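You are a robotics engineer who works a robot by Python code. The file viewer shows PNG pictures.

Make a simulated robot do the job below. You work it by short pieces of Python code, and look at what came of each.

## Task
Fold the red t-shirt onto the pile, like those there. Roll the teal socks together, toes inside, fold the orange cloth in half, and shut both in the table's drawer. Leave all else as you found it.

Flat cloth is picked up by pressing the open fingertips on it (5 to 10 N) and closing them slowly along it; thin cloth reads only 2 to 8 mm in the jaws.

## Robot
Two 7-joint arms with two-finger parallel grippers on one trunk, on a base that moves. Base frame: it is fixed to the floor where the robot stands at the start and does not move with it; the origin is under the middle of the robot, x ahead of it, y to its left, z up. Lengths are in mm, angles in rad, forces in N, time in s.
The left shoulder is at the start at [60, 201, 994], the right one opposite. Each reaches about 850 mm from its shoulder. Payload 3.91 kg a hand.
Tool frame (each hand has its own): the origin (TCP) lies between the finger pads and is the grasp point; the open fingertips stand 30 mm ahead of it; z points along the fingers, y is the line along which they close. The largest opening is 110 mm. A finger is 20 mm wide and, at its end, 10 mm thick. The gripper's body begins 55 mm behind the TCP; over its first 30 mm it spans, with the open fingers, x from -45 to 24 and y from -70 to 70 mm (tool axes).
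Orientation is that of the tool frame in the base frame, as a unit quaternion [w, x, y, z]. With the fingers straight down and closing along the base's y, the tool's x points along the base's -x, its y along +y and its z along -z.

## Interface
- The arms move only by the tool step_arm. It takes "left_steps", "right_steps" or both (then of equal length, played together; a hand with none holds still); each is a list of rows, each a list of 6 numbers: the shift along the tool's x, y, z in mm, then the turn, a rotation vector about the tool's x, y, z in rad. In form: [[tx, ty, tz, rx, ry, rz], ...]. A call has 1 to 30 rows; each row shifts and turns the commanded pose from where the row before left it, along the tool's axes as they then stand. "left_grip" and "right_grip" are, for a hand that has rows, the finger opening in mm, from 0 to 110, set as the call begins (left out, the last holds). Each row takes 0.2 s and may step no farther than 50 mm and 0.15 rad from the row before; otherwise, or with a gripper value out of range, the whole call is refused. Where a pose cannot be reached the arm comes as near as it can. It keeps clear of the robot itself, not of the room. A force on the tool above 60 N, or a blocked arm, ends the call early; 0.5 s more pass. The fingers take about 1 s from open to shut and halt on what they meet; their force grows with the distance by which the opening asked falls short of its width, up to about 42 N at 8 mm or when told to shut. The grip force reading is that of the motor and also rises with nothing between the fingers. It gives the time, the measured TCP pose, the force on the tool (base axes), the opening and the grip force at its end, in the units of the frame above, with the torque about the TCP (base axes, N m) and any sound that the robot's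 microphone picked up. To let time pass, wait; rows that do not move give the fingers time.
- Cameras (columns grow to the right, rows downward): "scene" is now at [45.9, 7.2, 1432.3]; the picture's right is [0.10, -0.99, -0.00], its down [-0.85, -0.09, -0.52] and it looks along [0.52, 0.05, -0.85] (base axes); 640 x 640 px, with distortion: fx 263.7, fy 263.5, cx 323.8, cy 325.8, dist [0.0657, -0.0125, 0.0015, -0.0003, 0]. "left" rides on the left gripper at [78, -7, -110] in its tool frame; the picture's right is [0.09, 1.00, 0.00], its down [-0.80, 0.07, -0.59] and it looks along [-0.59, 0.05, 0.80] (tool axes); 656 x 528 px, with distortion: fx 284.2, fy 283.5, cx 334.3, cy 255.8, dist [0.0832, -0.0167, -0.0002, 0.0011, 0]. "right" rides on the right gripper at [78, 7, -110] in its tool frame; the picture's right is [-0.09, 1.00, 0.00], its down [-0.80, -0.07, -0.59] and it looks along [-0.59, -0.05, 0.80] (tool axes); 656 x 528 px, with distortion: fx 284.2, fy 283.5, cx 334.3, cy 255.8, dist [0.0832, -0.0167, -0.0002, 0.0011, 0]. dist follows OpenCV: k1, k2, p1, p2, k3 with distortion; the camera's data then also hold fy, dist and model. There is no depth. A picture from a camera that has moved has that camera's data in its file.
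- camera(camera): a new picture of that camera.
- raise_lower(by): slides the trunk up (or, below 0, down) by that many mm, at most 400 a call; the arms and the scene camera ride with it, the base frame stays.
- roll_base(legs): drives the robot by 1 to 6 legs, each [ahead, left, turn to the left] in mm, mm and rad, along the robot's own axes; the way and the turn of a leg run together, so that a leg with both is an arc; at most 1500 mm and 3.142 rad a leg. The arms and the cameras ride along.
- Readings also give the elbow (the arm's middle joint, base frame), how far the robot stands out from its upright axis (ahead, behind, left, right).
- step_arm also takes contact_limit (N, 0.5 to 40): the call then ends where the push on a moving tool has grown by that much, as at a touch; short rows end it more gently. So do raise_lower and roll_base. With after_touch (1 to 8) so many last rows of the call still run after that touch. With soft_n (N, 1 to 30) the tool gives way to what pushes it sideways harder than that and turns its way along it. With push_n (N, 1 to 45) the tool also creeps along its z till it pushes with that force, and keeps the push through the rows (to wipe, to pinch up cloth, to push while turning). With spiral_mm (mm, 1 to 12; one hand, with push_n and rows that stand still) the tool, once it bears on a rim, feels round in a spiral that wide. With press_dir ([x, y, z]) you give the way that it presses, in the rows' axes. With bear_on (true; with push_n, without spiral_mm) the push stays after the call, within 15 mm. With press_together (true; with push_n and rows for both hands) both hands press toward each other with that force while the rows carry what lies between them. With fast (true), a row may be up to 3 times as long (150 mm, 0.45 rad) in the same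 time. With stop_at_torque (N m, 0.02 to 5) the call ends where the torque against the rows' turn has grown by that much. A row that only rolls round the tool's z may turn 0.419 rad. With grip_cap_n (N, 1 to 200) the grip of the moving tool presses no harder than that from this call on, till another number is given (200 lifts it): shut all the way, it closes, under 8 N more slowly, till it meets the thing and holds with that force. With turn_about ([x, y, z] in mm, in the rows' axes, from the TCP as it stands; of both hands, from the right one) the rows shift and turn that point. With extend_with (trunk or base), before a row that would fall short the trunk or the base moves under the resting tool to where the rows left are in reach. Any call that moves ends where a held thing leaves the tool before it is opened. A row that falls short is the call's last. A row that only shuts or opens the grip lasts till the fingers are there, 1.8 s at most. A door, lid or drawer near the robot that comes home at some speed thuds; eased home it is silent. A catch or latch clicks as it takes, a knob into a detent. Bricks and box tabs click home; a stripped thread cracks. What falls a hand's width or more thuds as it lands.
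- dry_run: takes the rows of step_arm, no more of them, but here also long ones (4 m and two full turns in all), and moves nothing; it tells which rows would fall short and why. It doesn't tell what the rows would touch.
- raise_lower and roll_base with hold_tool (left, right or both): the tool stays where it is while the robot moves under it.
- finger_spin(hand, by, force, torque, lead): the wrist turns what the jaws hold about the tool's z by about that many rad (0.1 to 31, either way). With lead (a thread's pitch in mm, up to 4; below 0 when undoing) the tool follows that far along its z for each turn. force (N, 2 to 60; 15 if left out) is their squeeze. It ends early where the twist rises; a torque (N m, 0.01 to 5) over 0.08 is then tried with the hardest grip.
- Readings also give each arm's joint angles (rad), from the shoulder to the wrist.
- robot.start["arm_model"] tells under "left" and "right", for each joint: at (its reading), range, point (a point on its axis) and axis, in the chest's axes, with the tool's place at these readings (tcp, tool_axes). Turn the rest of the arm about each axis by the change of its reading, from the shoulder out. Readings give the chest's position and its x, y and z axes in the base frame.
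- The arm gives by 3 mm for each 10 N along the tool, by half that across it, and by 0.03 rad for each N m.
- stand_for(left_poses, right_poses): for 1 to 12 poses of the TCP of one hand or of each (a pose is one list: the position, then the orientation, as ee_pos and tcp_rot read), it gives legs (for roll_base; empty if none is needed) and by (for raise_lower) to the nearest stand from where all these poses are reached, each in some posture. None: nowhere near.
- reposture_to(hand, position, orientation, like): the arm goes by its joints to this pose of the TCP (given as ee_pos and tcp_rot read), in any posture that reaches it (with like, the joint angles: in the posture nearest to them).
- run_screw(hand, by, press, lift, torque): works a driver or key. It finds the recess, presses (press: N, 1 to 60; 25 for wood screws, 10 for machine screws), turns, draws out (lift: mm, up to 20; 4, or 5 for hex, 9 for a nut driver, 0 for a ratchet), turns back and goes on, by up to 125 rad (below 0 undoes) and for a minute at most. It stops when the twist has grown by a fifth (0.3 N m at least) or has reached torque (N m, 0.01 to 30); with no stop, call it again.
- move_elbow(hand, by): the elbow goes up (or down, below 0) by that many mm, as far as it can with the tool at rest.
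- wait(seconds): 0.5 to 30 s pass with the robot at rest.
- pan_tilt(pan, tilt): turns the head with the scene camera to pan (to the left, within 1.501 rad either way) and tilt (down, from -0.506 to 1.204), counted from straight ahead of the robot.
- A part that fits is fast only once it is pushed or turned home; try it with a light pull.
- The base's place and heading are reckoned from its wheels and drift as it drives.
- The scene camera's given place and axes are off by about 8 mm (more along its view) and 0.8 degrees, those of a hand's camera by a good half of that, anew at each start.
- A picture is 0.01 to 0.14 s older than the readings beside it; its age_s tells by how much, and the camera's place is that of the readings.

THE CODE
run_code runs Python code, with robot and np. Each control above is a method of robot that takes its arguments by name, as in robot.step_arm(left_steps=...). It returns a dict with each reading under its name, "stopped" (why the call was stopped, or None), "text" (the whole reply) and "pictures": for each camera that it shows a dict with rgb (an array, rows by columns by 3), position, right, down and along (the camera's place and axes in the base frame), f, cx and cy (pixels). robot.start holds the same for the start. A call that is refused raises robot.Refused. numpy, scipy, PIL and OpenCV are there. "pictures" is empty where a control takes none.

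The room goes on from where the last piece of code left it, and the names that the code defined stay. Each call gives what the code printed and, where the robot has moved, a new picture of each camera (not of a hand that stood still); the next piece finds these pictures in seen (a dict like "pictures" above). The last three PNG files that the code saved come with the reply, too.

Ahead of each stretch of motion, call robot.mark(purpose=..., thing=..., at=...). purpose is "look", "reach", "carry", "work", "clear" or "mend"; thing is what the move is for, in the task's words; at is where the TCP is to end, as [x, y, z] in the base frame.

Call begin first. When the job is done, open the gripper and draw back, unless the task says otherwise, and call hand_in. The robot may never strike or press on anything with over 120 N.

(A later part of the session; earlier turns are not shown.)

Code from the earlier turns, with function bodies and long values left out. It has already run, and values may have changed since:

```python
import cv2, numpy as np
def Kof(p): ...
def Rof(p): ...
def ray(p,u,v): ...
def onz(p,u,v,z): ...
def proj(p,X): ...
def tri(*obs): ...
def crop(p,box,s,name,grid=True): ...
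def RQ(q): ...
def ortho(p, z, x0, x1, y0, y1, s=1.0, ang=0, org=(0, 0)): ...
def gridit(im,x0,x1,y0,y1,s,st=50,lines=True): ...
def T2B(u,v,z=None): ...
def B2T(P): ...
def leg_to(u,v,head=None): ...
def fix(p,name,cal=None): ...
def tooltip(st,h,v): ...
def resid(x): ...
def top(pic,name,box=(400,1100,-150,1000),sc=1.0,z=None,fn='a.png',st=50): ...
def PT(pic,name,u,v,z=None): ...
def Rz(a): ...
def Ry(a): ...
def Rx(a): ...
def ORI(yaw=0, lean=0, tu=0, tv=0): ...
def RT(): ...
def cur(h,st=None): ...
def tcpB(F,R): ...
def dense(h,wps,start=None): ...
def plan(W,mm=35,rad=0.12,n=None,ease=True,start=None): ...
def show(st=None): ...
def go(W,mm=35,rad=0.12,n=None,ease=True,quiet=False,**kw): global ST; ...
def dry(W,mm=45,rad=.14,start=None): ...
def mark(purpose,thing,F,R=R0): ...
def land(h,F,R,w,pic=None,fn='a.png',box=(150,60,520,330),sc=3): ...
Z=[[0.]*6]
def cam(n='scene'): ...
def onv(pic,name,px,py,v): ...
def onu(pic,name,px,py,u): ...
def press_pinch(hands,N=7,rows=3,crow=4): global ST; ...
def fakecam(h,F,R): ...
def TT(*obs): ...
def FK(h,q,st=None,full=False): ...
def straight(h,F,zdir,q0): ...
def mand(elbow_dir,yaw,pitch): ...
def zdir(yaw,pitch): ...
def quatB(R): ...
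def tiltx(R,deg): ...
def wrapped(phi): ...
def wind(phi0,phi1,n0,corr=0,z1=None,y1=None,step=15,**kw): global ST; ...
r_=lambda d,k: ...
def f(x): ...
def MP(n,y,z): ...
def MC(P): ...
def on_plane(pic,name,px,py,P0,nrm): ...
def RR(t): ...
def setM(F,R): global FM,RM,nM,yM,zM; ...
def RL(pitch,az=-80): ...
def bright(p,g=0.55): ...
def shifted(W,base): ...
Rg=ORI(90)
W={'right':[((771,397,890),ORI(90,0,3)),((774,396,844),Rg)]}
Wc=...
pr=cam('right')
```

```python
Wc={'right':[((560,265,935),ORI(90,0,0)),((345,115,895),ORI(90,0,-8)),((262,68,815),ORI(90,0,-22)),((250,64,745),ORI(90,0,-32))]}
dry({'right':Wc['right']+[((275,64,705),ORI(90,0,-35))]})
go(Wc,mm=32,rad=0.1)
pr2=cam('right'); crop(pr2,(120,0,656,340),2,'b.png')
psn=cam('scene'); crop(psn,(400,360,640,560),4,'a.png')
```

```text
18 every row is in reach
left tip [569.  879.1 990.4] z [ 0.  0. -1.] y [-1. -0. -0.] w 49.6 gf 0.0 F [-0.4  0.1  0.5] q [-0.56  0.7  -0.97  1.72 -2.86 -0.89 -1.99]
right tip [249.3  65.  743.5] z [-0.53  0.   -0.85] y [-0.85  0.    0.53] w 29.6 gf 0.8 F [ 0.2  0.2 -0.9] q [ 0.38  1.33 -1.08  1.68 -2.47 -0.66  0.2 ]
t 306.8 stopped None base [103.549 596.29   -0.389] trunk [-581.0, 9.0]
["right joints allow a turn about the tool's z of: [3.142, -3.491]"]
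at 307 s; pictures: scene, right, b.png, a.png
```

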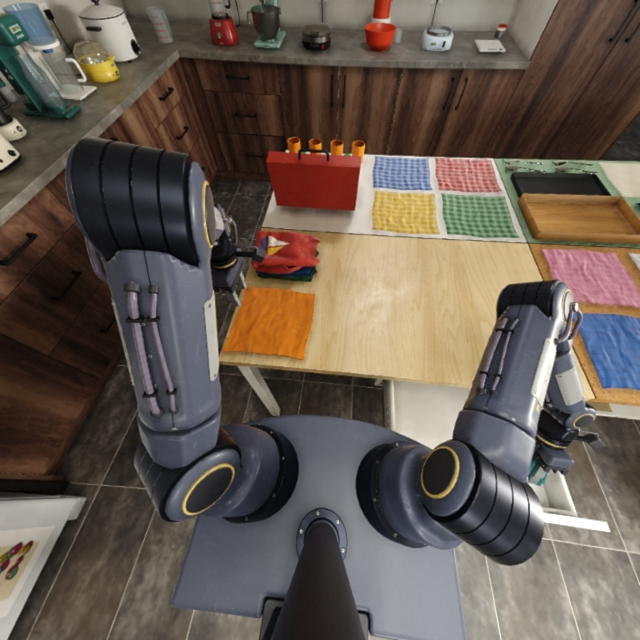

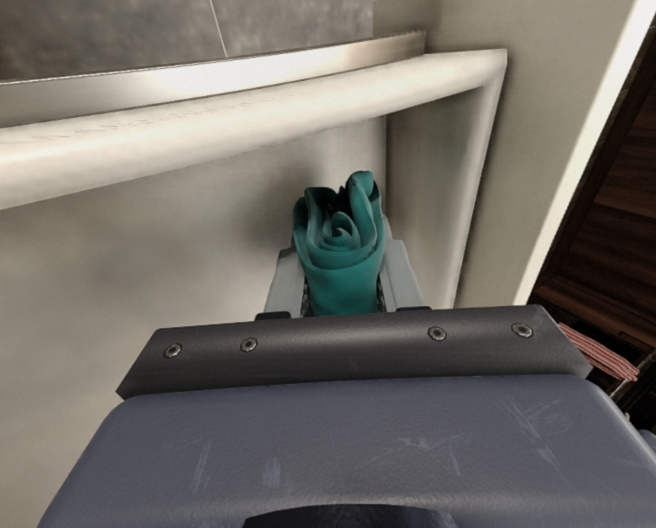

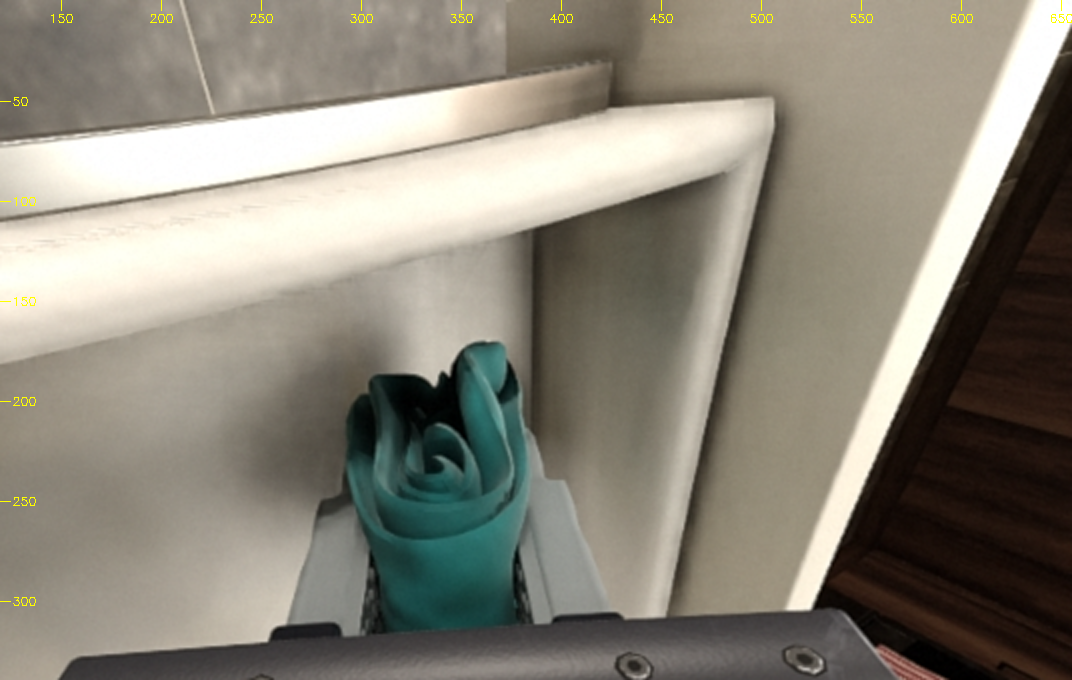

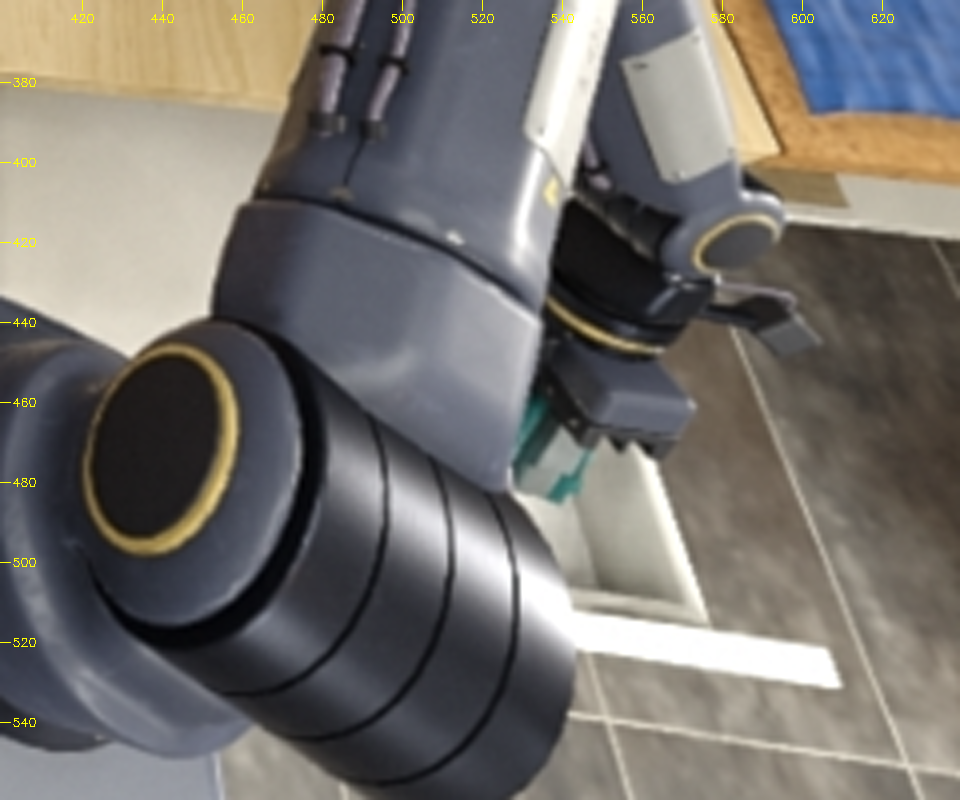

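```python
for z in (680,685,690,695,700):
    print(z,PT(pr2,'right',386,150,z=z),PT(pr2,'right',386,200,z=z))
# earlier view gave u=175.6 @680, 178.5 @690, 181.4 @700
for z in (760,765,770): print('wall',z,PT(pr2,'right',483,85,z=z),PT(pr2,'right',250,148,z=z),PT(pr2,'right',506,49,z=z))
```

```text
680 [162.8  51.8 680. ] [161.7  96.6 680. ]
685 [167.   49.9 685. ] [166.   93.4 685. ]
690 [171.3  47.9 690. ] [170.2  90.2 690. ]
695 [175.5  45.9 695. ] [174.5  87.  695. ]
700 [179.7  43.9 700. ] [178.7  83.8 700. ]
wall 760 [169.7   4.1 760. ] [292.5   4.9 760. ] [158.1  -8.6 760. ]
wall 765 [176.8   2.8 765. ] [293.8   3.6 765. ] [165.8  -9.2 765. ]
wall 770 [183.9   1.6 770. ] [295.2   2.3 770. ] [173.4  -9.8 770. ]
at 307 s; pictures: none, as the robot has not moved
```

```python
Rp=ORI(90,0,-35)
go({'right':[((256,65,726),Rp),((272,65,700),Rp)]},mm=4,contact_limit=2.5)
pr=cam('right'); crop(pr,(220,100,470,330),4,'b.png')
```

```text
left tip [568.9 879.2 990.3] z [ 0.  0. -1.] y [-1. -0. -0.] w 49.6 gf 0.1 F [-0.   0.1  0.2] q [-0.56  0.7  -0.97  1.72 -2.86 -0.89 -1.99]
right tip [260.9  64.6 717.5] z [-0.57  0.   -0.82] y [-0.82  0.    0.57] w 29.6 gf 1.1 F [ 0.6  0.4 -0.2] q [ 0.38  1.44 -1.09  1.57 -2.48 -0.74  0.3 ]
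t 309.4 stopped stopped in row 10 (right hand): the force on the tool changed by as much as was asked; the commanded pose now lies on the row's line, as far along as the tool got base [103.549 596.29   -0.389] trunk [-582.0, 8.0]
["right joints allow a turn about the tool's z of: [2.967, -3.491]", "stopped in row 10 (right hand): the force on the tool changed by as much as was asked; the commanded pose now lies on the row's line, as far along as the tool got"]
at 309 s; pictures: scene, right, b.png
```

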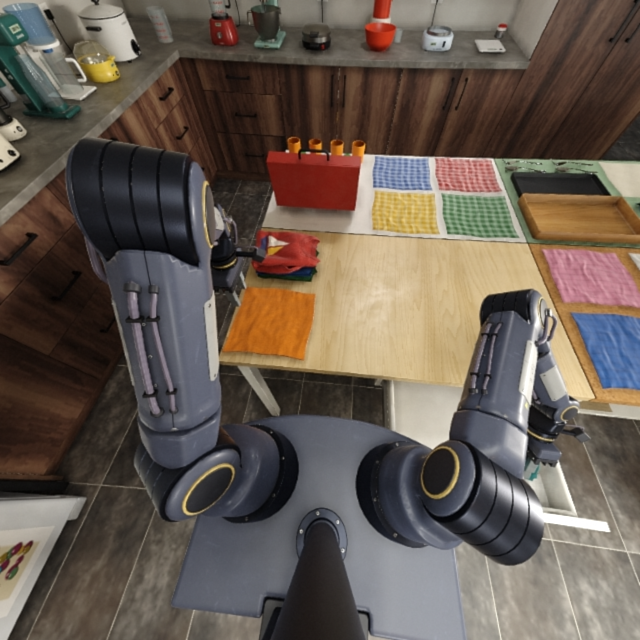

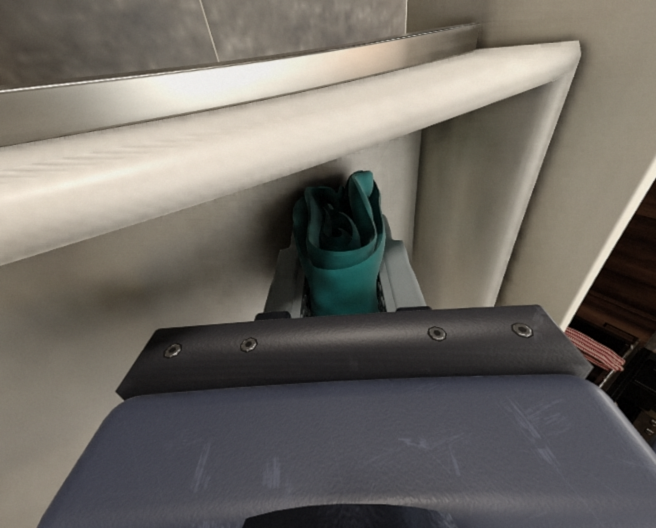

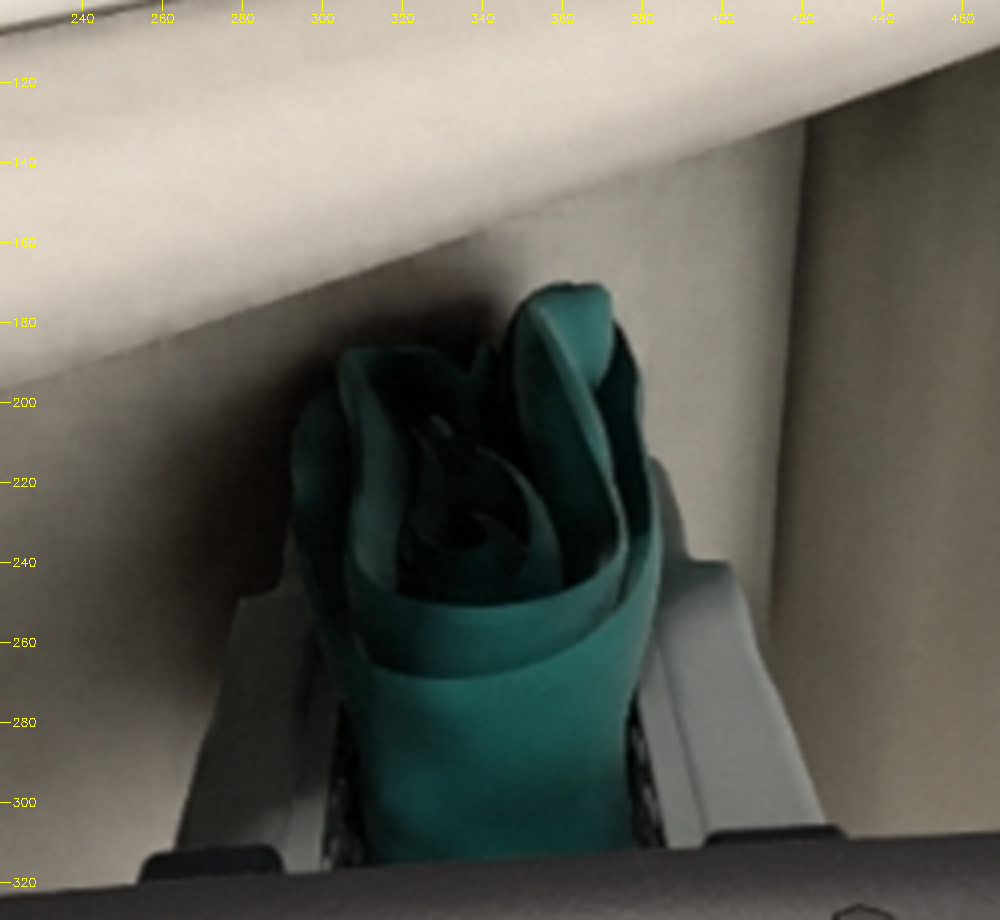

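```python
Fr,Rr=cur('right')
mark('clear','teal socks',Fr+[45,0,80],Rr)
go({'right':[(Fr+[1,0,13.5],Rr)]},n=10,ease=False,right_grip=70)
pr=cam('right'); crop(bright(pr,.7),(200,100,490,330),3.5,'a.png')
```

```text
left tip [568.9 879.2 990.6] z [ 0.  0. -1.] y [-1. -0. -0.] w 49.6 gf 0.0 F [-0.2 -0.3  0.5] q [-0.56  0.7  -0.97  1.73 -2.86 -0.89 -1.99]
right tip [261.8  64.6 731.2] z [-0.57  0.   -0.82] y [-0.82  0.    0.57] w 69.6 gf 0.1 F [ 0.5  0.1 -0.9] q [ 0.36  1.42 -1.1   1.59 -2.48 -0.74  0.29]
t 311.7 stopped None base [103.549 596.29   -0.389] trunk [-582.0, 8.0]
["right joints allow a turn about the tool's z of: [2.967, -3.491]"]
at 312 s; pictures: scene, right, a.png
```

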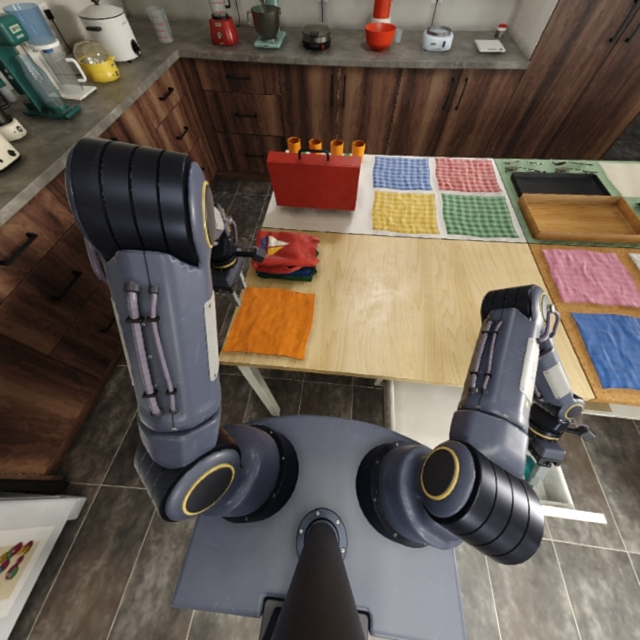

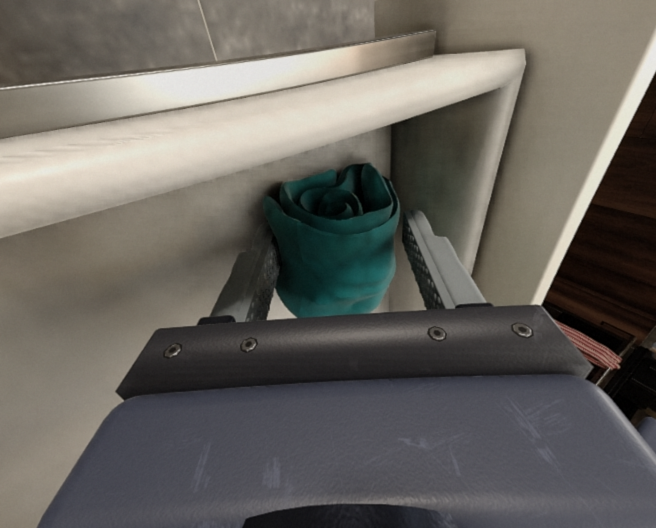

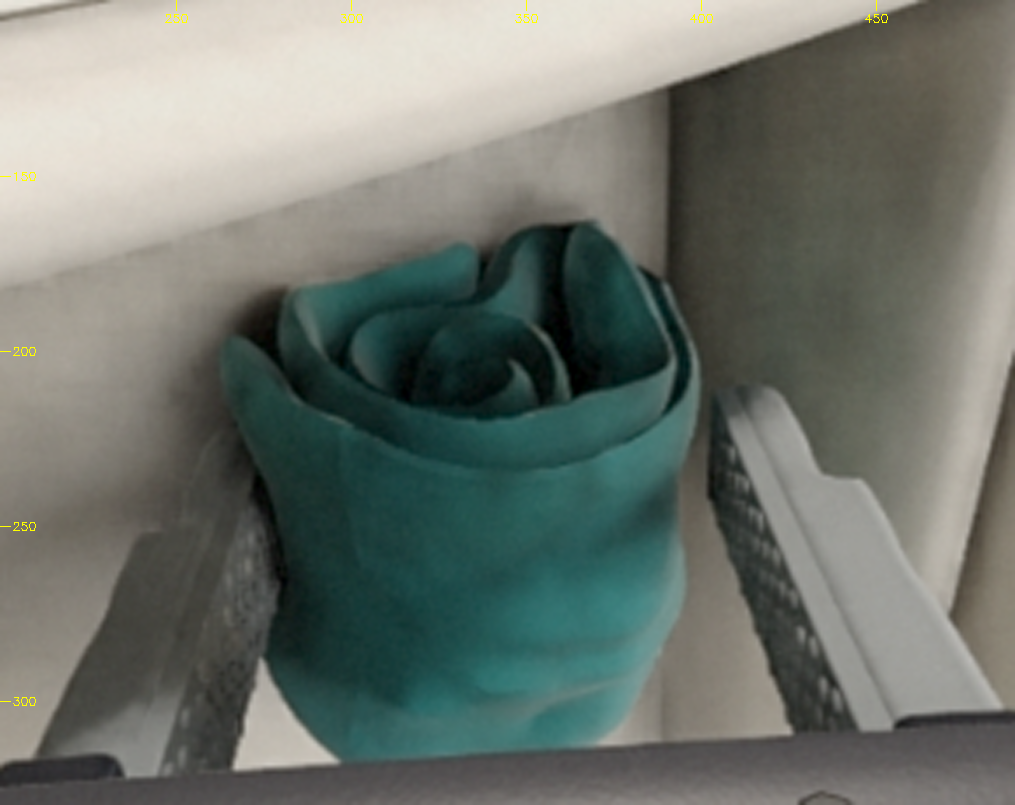

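```python
Fr,Rr=cur('right')
W={'right':[(Fr+[28,0,24],Rr),(Fr+[42,8,70],ORI(90,0,-25)),((320,110,860),ORI(90,0,-10))]}
go(W,mm=22,rad=0.1)
pr=cam('right'); crop(bright(pr,.8),(280,0,600,240),3.2,'a.png')
psn=cam('scene'); crop(psn,(400,360,640,560),4,'b.png')
```

```text
left tip [568.9 879.4 990.4] z [ 0.  0. -1.] y [-1. -0. -0.] w 49.6 gf 0.1 F [0.2 0.3 0.3] q [-0.56  0.7  -0.97  1.72 -2.86 -0.89 -2.  ]
right tip [319.8 110.1 860.1] z [-0.18  0.   -0.98] y [-0.98 -0.01  0.18] w 69.6 gf 0.0 F [ 0.1 -0.1 -0.2] q [ 0.13  0.8  -1.13  2.02 -2.41 -0.59 -0.01]
t 314.0 stopped None base [103.549 596.29   -0.389] trunk [-582.0, 8.0]
["right joints allow a turn about the tool's z of: [3.316, -3.316]"]
at 314 s; pictures: scene, right, a.png, b.png
```

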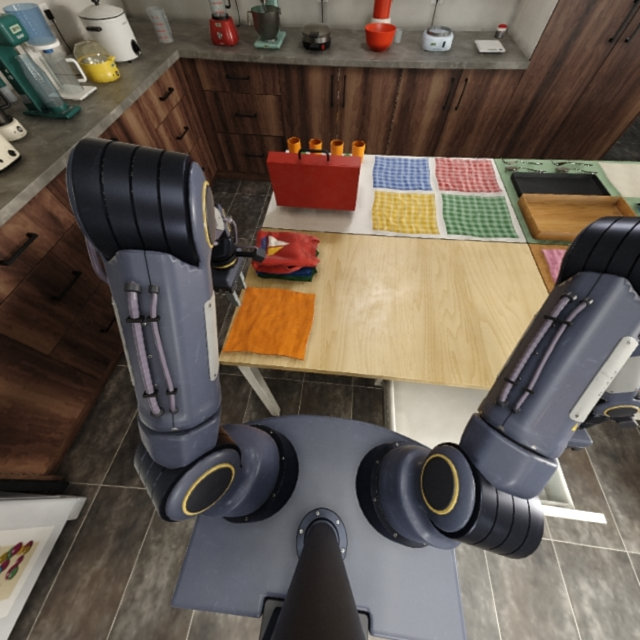

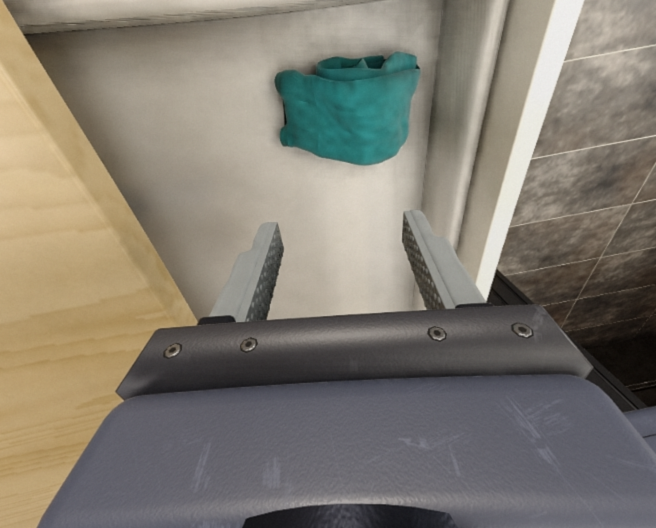

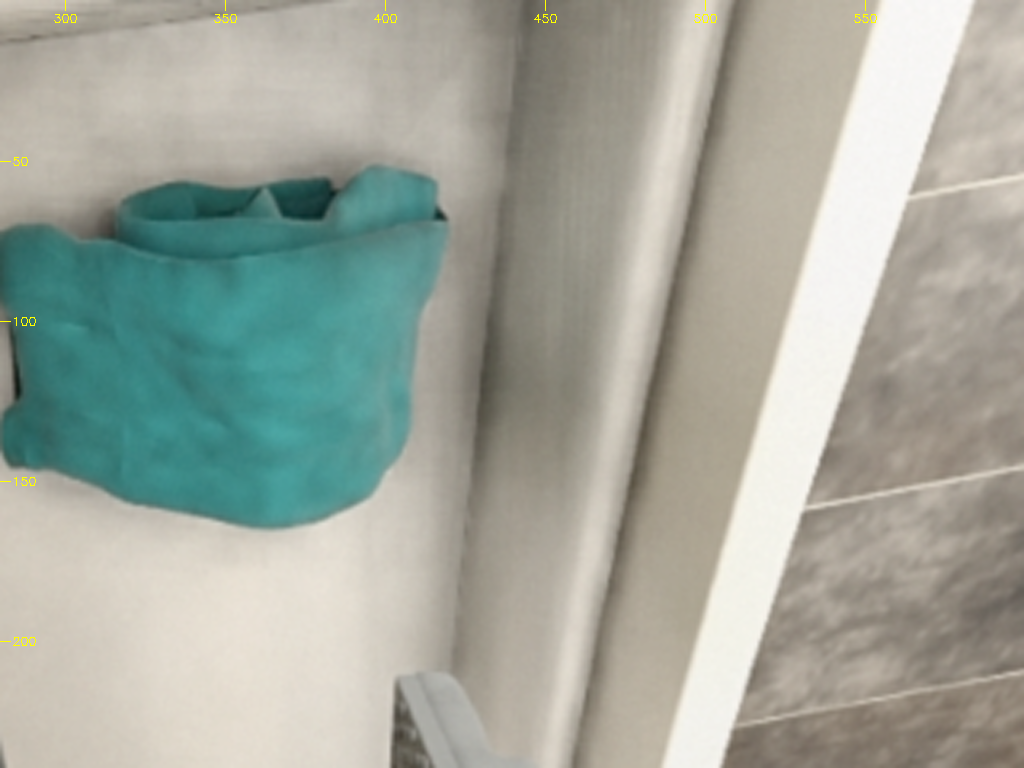

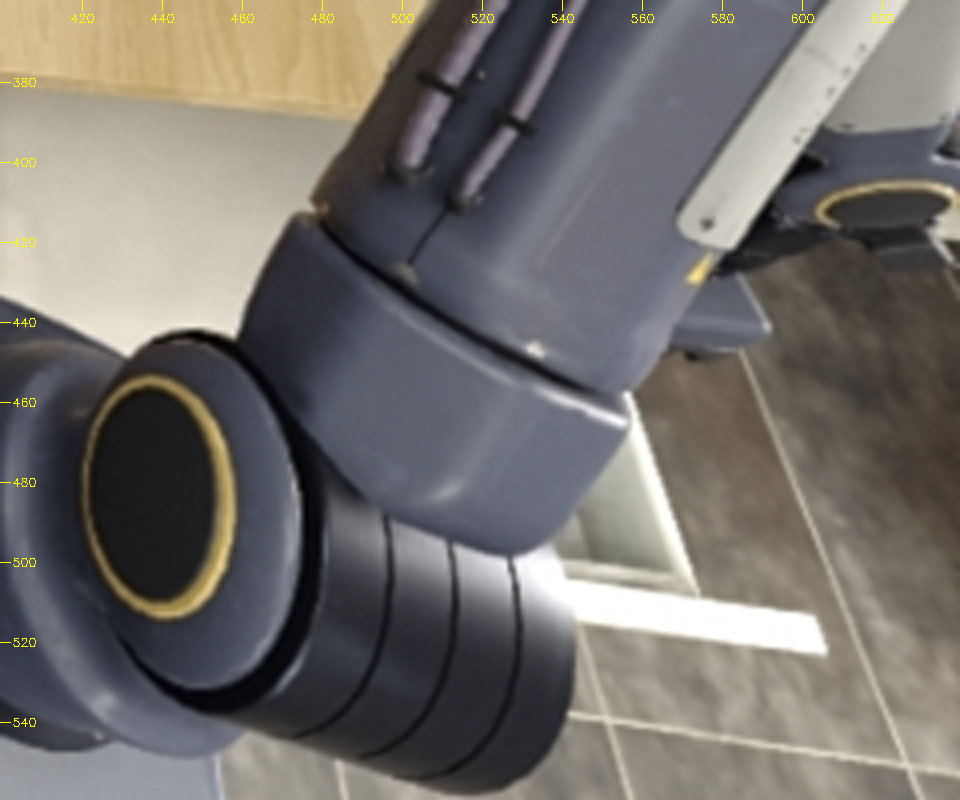

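```python
top(pr,'right',(150,450,-30,270),3,z=722,fn='a.png',st=20)
pl_=cam('left'); top(pl_,'left',(430,760,660,970),3,z=841,fn='b.png',st=20)
top(psn,'scene',(430,760,660,970),3,z=841,fn='c.png',st=20)
print('panel inner top',PT(pr,'right',527,100,z=803),'outer',PT(pr,'right',548,100,z=803),'seam',PT(pr,'right',432,100,z=703))
```

```text
panel inner top [179.7  68.6 803. ] outer [164.5  70.9 803. ] seam [197.6  77.7 703. ]
at 314 s; pictures: a.png, b.png, c.png
```

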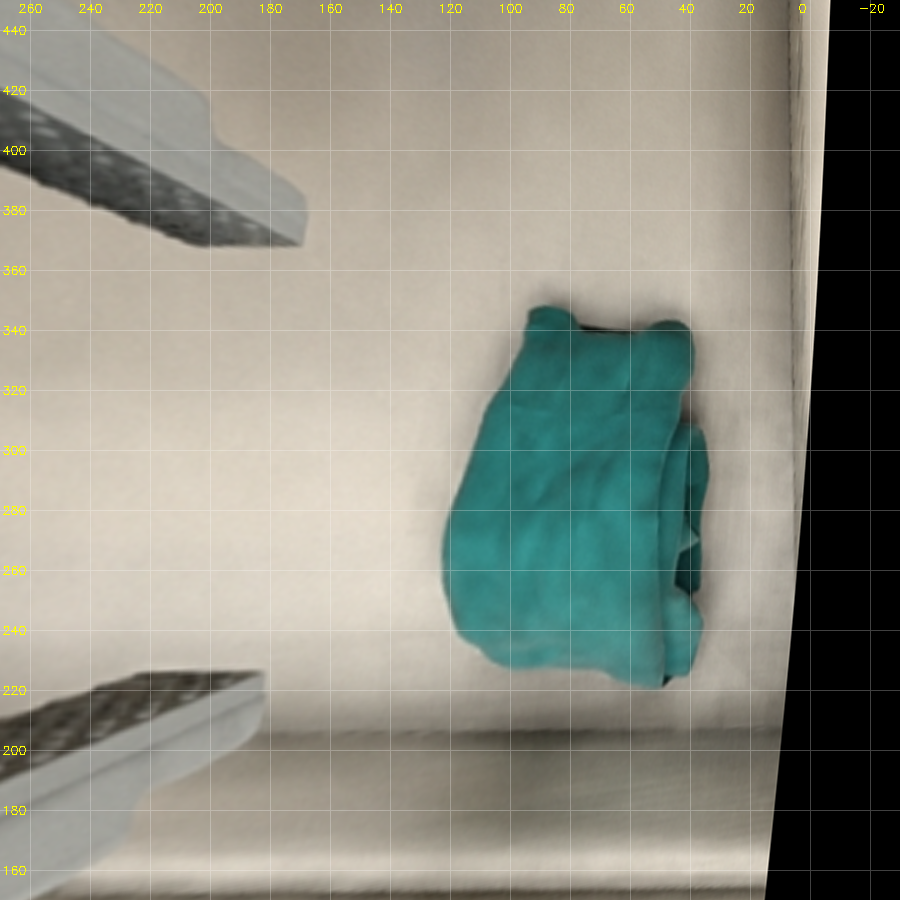

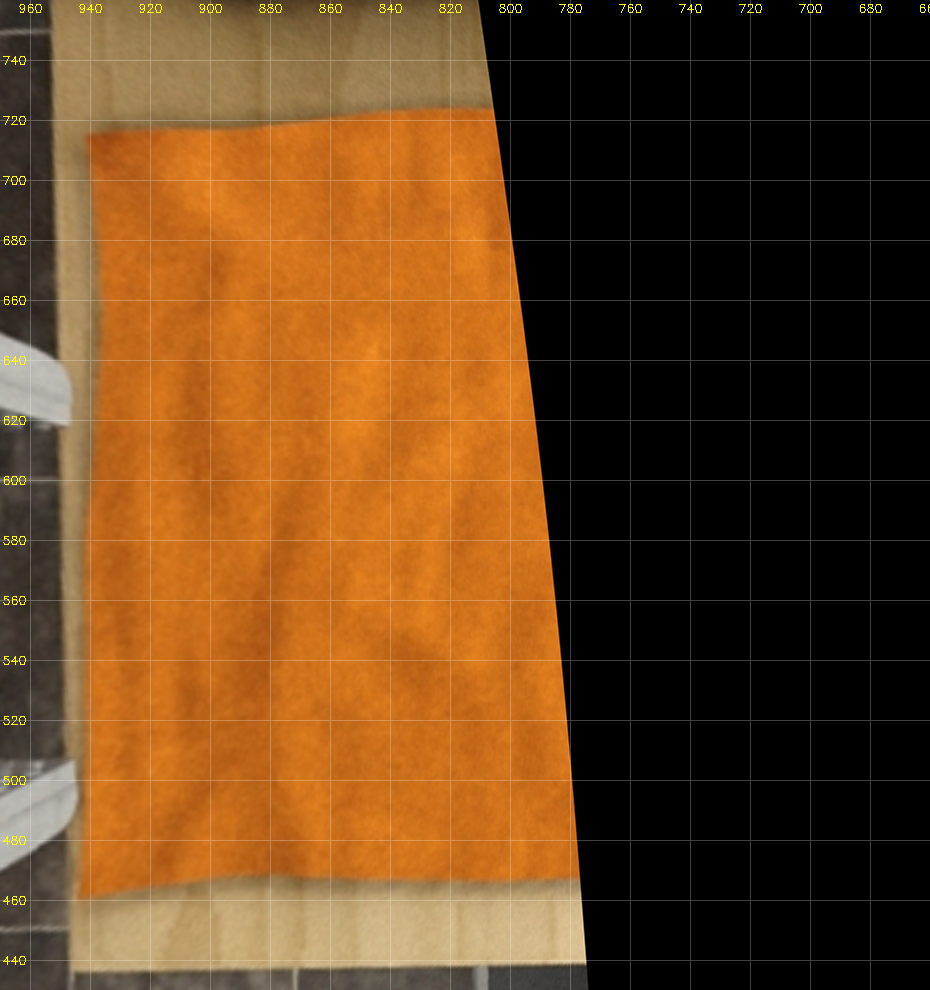

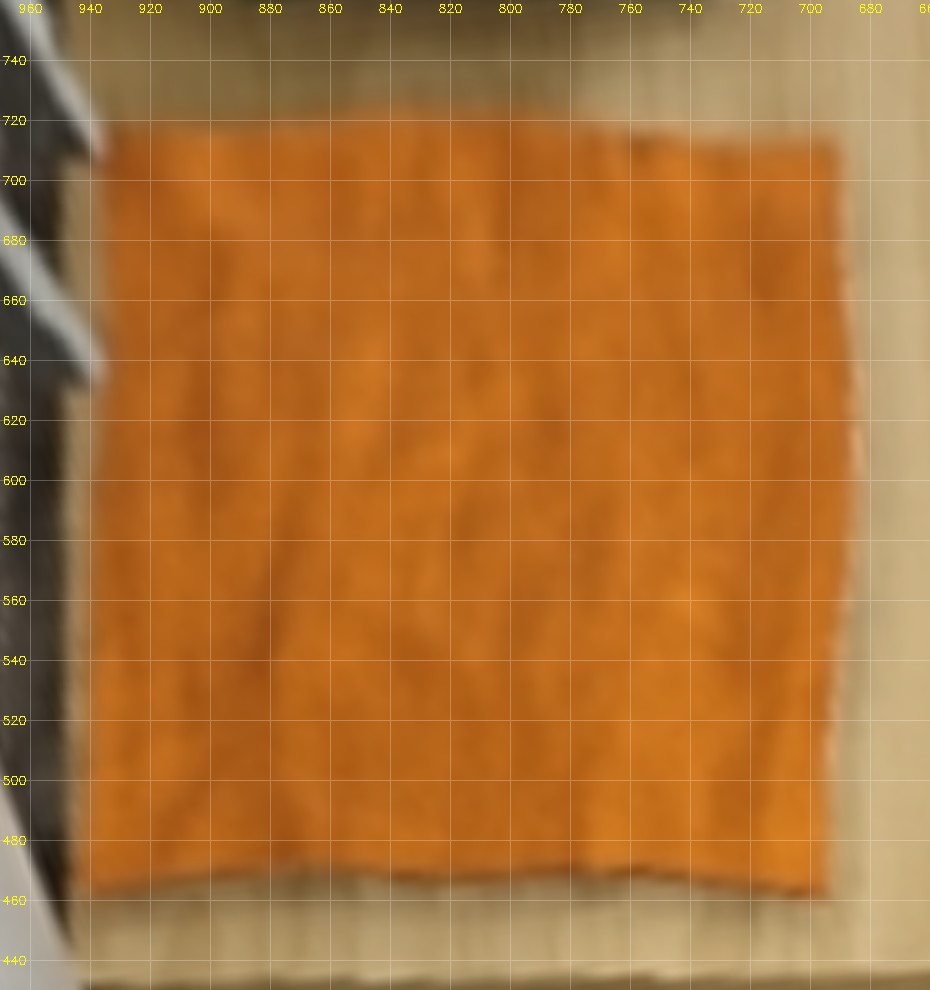

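```python
def farpose(uf,t,v=72,w=110,zl=705.5):
    R=ORI(90,0,t); yf=-R[:,1]  # toward far finger
    c=np.array([uf,v,zl+max(0,-10*yf[2])])  # inner corner of far fingertip
    return c-yf*w/2,R
W={'right':[(farpose(356,-22)[0]+[6,8,55],ORI(90,0,-22)),farpose(354,-24),farpose(336,-17),farpose(332,0)]}
print([w[0].round() for w in W['right']])
Rq=ORI(0)
dry({'right':W['right']+[((268,72,706),ORI(90)),((266,68,722),ORI(60)),((262,56,716),Rq),((262,56,706),Rq),((262,56,800),Rq)]})
```

```text
[array([311.,  80., 785.]), array([304.,  72., 732.]), array([283.,  72., 725.]), array([277.,  72., 706.])]
21 every row is in reach
at 314 s; pictures: scene
```

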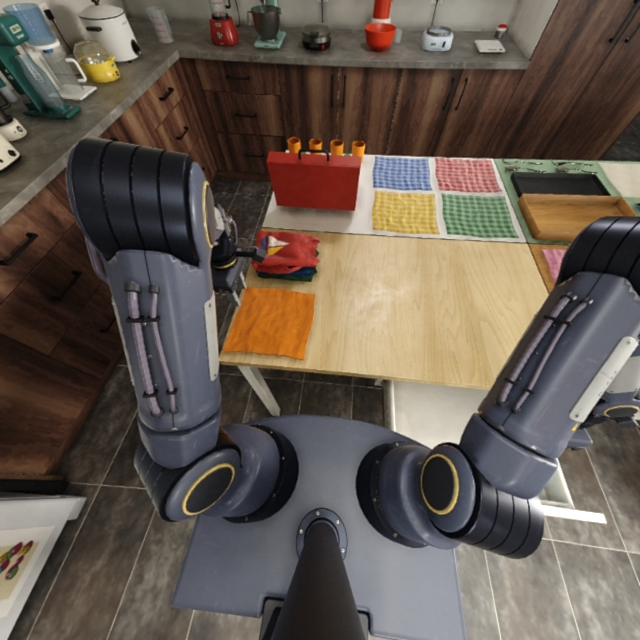

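```python
W={'right':[(farpose(356,-22)[0]+[6,8,55],ORI(90,0,-22)),farpose(354,-24,zl=706.5)]}
mark('mend','teal socks',(268,72,706),ORI(90))
go(W,mm=22,right_grip=110,grip_cap_n=200)
pr=cam('right'); crop(bright(pr,.7),(170,60,520,330),3,'a.png')
```

```text
left tip [568.9 879.2 990.4] z [ 0.  0. -1.] y [-1. -0. -0.] w 49.6 gf 0.1 F [-0.1  0.1  0.2] q [-0.56  0.7  -0.97  1.73 -2.86 -0.89 -2.  ]
right tip [304.5  71.8 733.5] z [-0.41  0.   -0.91] y [-0.91  0.    0.41] w 109.5 gf 0.0 F [ 0.2  0.1 -0.5] q [ 0.35  1.29 -1.03  1.66 -2.37 -0.66  0.17]
t 316.5 stopped None base [103.549 596.29   -0.389] trunk [-582.0, 8.0]
["right joints allow a turn about the tool's z of: [3.142, -3.491]"]
at 317 s; pictures: scene, right, a.png
```

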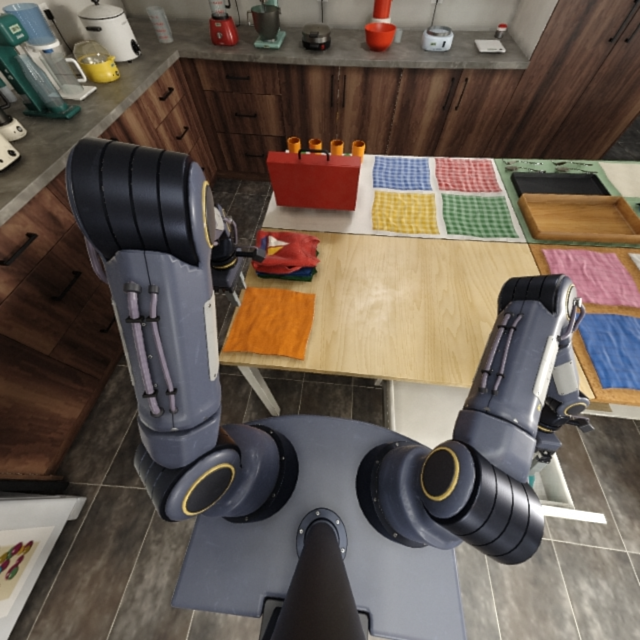

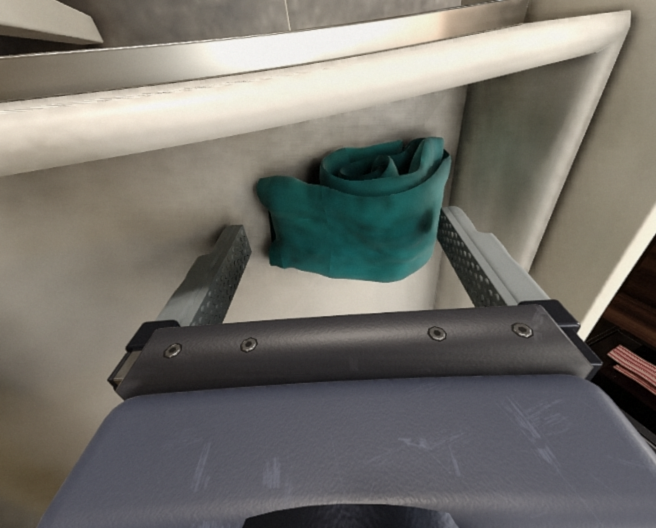

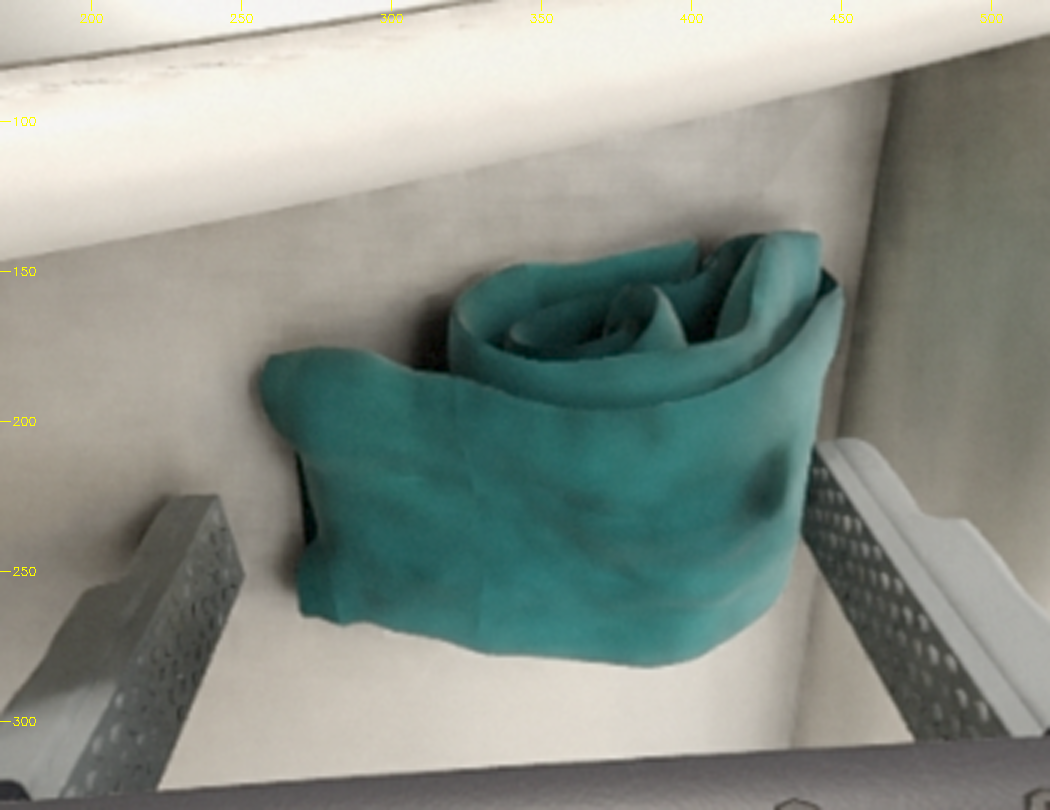

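```python
go({'right':[farpose(335,-18,zl=706),farpose(329,0,zl=706)]},mm=9,rad=0.06)
pr=cam('right'); crop(bright(pr,.7),(170,60,520,330),3,'a.png')
ST=robot.step_arm(right_steps=[[0,1,0,0,0,0]]*8+Z*2,right_grip=60,grip_cap_n=7); show()
pr=cam('right'); crop(bright(pr,.7),(170,60,520,330),3,'b.png')
```

```text
left tip [569.  879.1 990.4] z [-0.  0. -1.] y [-1. -0.  0.] w 49.6 gf 0.1 F [ 0.2 -0.1  0.3] q [-0.56  0.7  -0.97  1.72 -2.86 -0.9  -1.99]
right tip [274.5  72.  706.2] z [ 0. -0. -1.] y [-1. -0. -0.] w 109.5 gf 0.0 F [ 0.1  0.2 -0.3] q [ 1.07  0.91 -0.27  1.86 -2.12 -0.11 -0.64]
t 319.0 stopped None base [103.549 596.29   -0.389] trunk [-582.0, 8.0]
["right joints allow a turn about the tool's z of: [3.84, -2.967]"]
left tip [568.9 878.8 990.5] z [ 0.  0. -1.] y [-1. -0. -0.] w 49.6 gf 0.1 F [ 0.2 -0.1  0.4] q [-0.56  0.7  -0.97  1.72 -2.86 -0.9  -1.99]
right tip [265.8  72.  706.1] z [ 0. -0. -1.] y [-1. -0. -0.] w 76.6 gf 0.4 F [ 0.1  0.2 -0.4] q [ 1.11  0.9  -0.25  1.86 -2.12 -0.1  -0.66]
t 321.5 stopped None base [103.549 596.29   -0.389] trunk [-582.0, 8.0]
["right joints allow a turn about the tool's z of: [4.014, -2.967]"]
at 322 s; pictures: scene, right, a.png, b.png
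```

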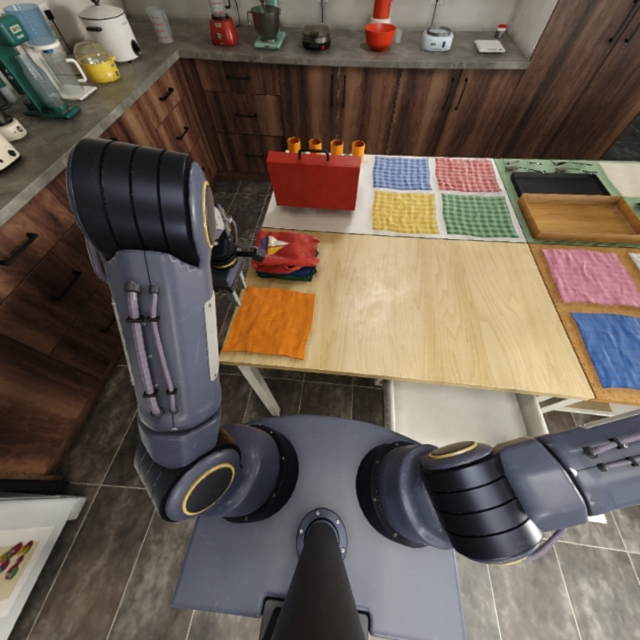

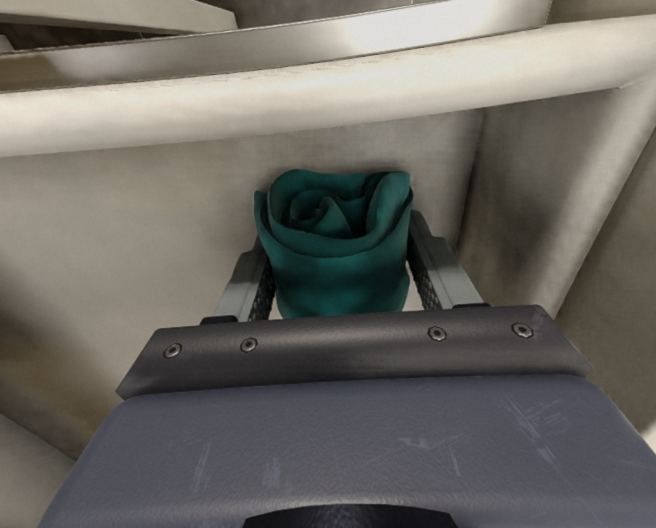

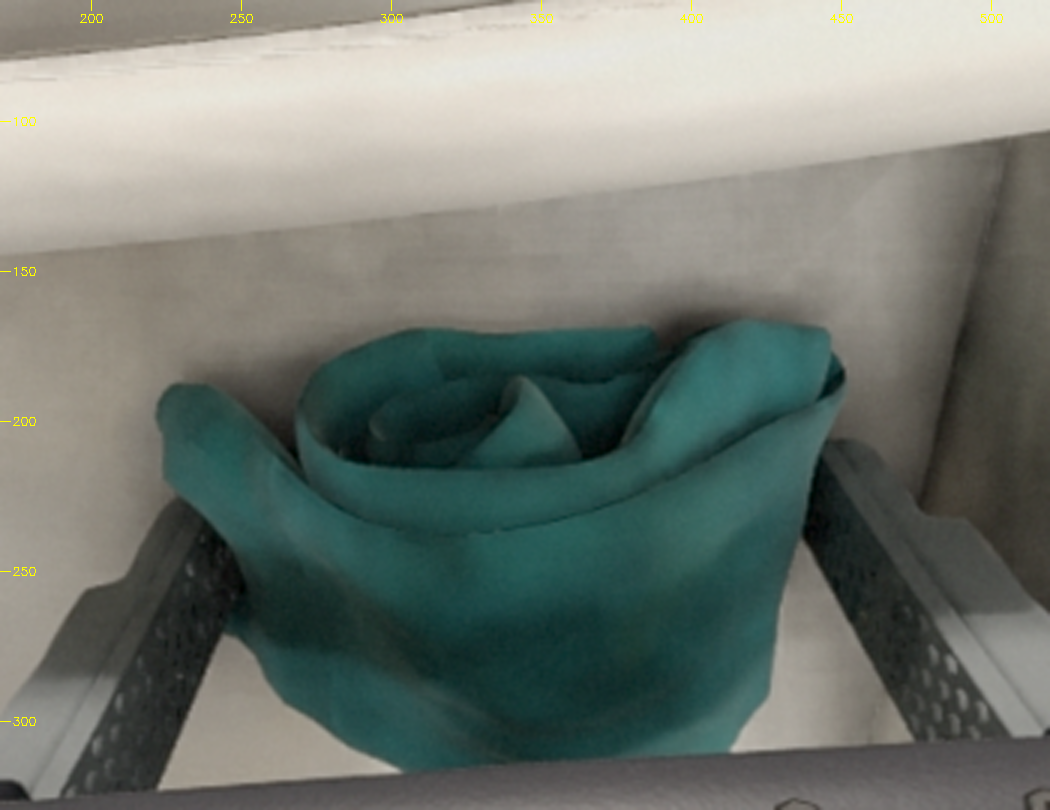

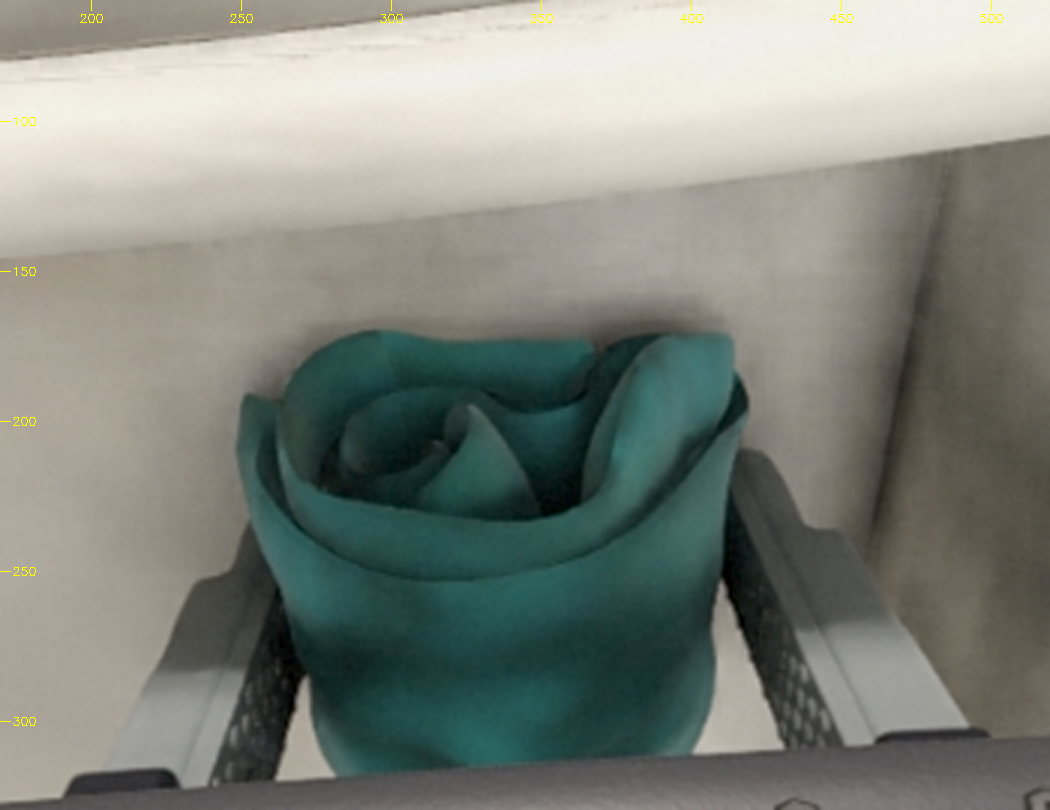

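```python
ST=robot.step_arm(right_steps=Z,right_grip=32,grip_cap_n=10); show()
W={'right':[((265,71,716),ORI(80)),((264,64,720),ORI(42)),((262,57,715),ORI(5)),((262,55,706),Rq)]}
dry(W)
mark('mend','teal socks',*W['right'][-1])
go(W,mm=10,rad=0.14)
pr=cam('right'); crop(bright(pr,.7),(170,60,520,330),3,'a.png')
```

```text
left tip [568.9 878.8 990.5] z [ 0.  0. -1.] y [-1. -0. -0.] w 49.6 gf 0.1 F [0.  0.  0.2] q [-0.56  0.7  -0.97  1.72 -2.86 -0.9  -1.99]
right tip [266.   72.2 705.8] z [-0. -0. -1.] y [-1. -0.  0.] w 30.7 gf 1.6 F [0.5 0.1 0.7] q [ 1.1   0.91 -0.26  1.86 -2.11 -0.1  -0.66]
t 325.1 stopped None base [103.549 596.29   -0.389] trunk [-582.0, 8.0]
["right joints allow a turn about the tool's z of: [4.014, -2.967]"]
13 every row is in reach
left tip [568.9 878.8 990.5] z [ 0.  0. -1.] y [-1. -0. -0.] w 49.6 gf 0.1 F [-0.1 -0.   0.4] q [-0.56  0.7  -0.97  1.72 -2.86 -0.89 -2.  ]
right tip [262.1  54.9 706.8] z [ 0.01 -0.   -1.  ] y [ 0.  1. -0.] w 30.3 gf 1.3 F [ 0.6 -0.4  0.6] q [ 0.89  1.   -0.59  1.82 -1.73 -0.36  0.65]
t 328.6 stopped None base [103.549 596.29   -0.389] trunk [-582.0, 8.0]
["right joints allow a turn about the tool's z of: [2.269, -4.538]"]
at 329 s; pictures: scene, right, a.png
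```

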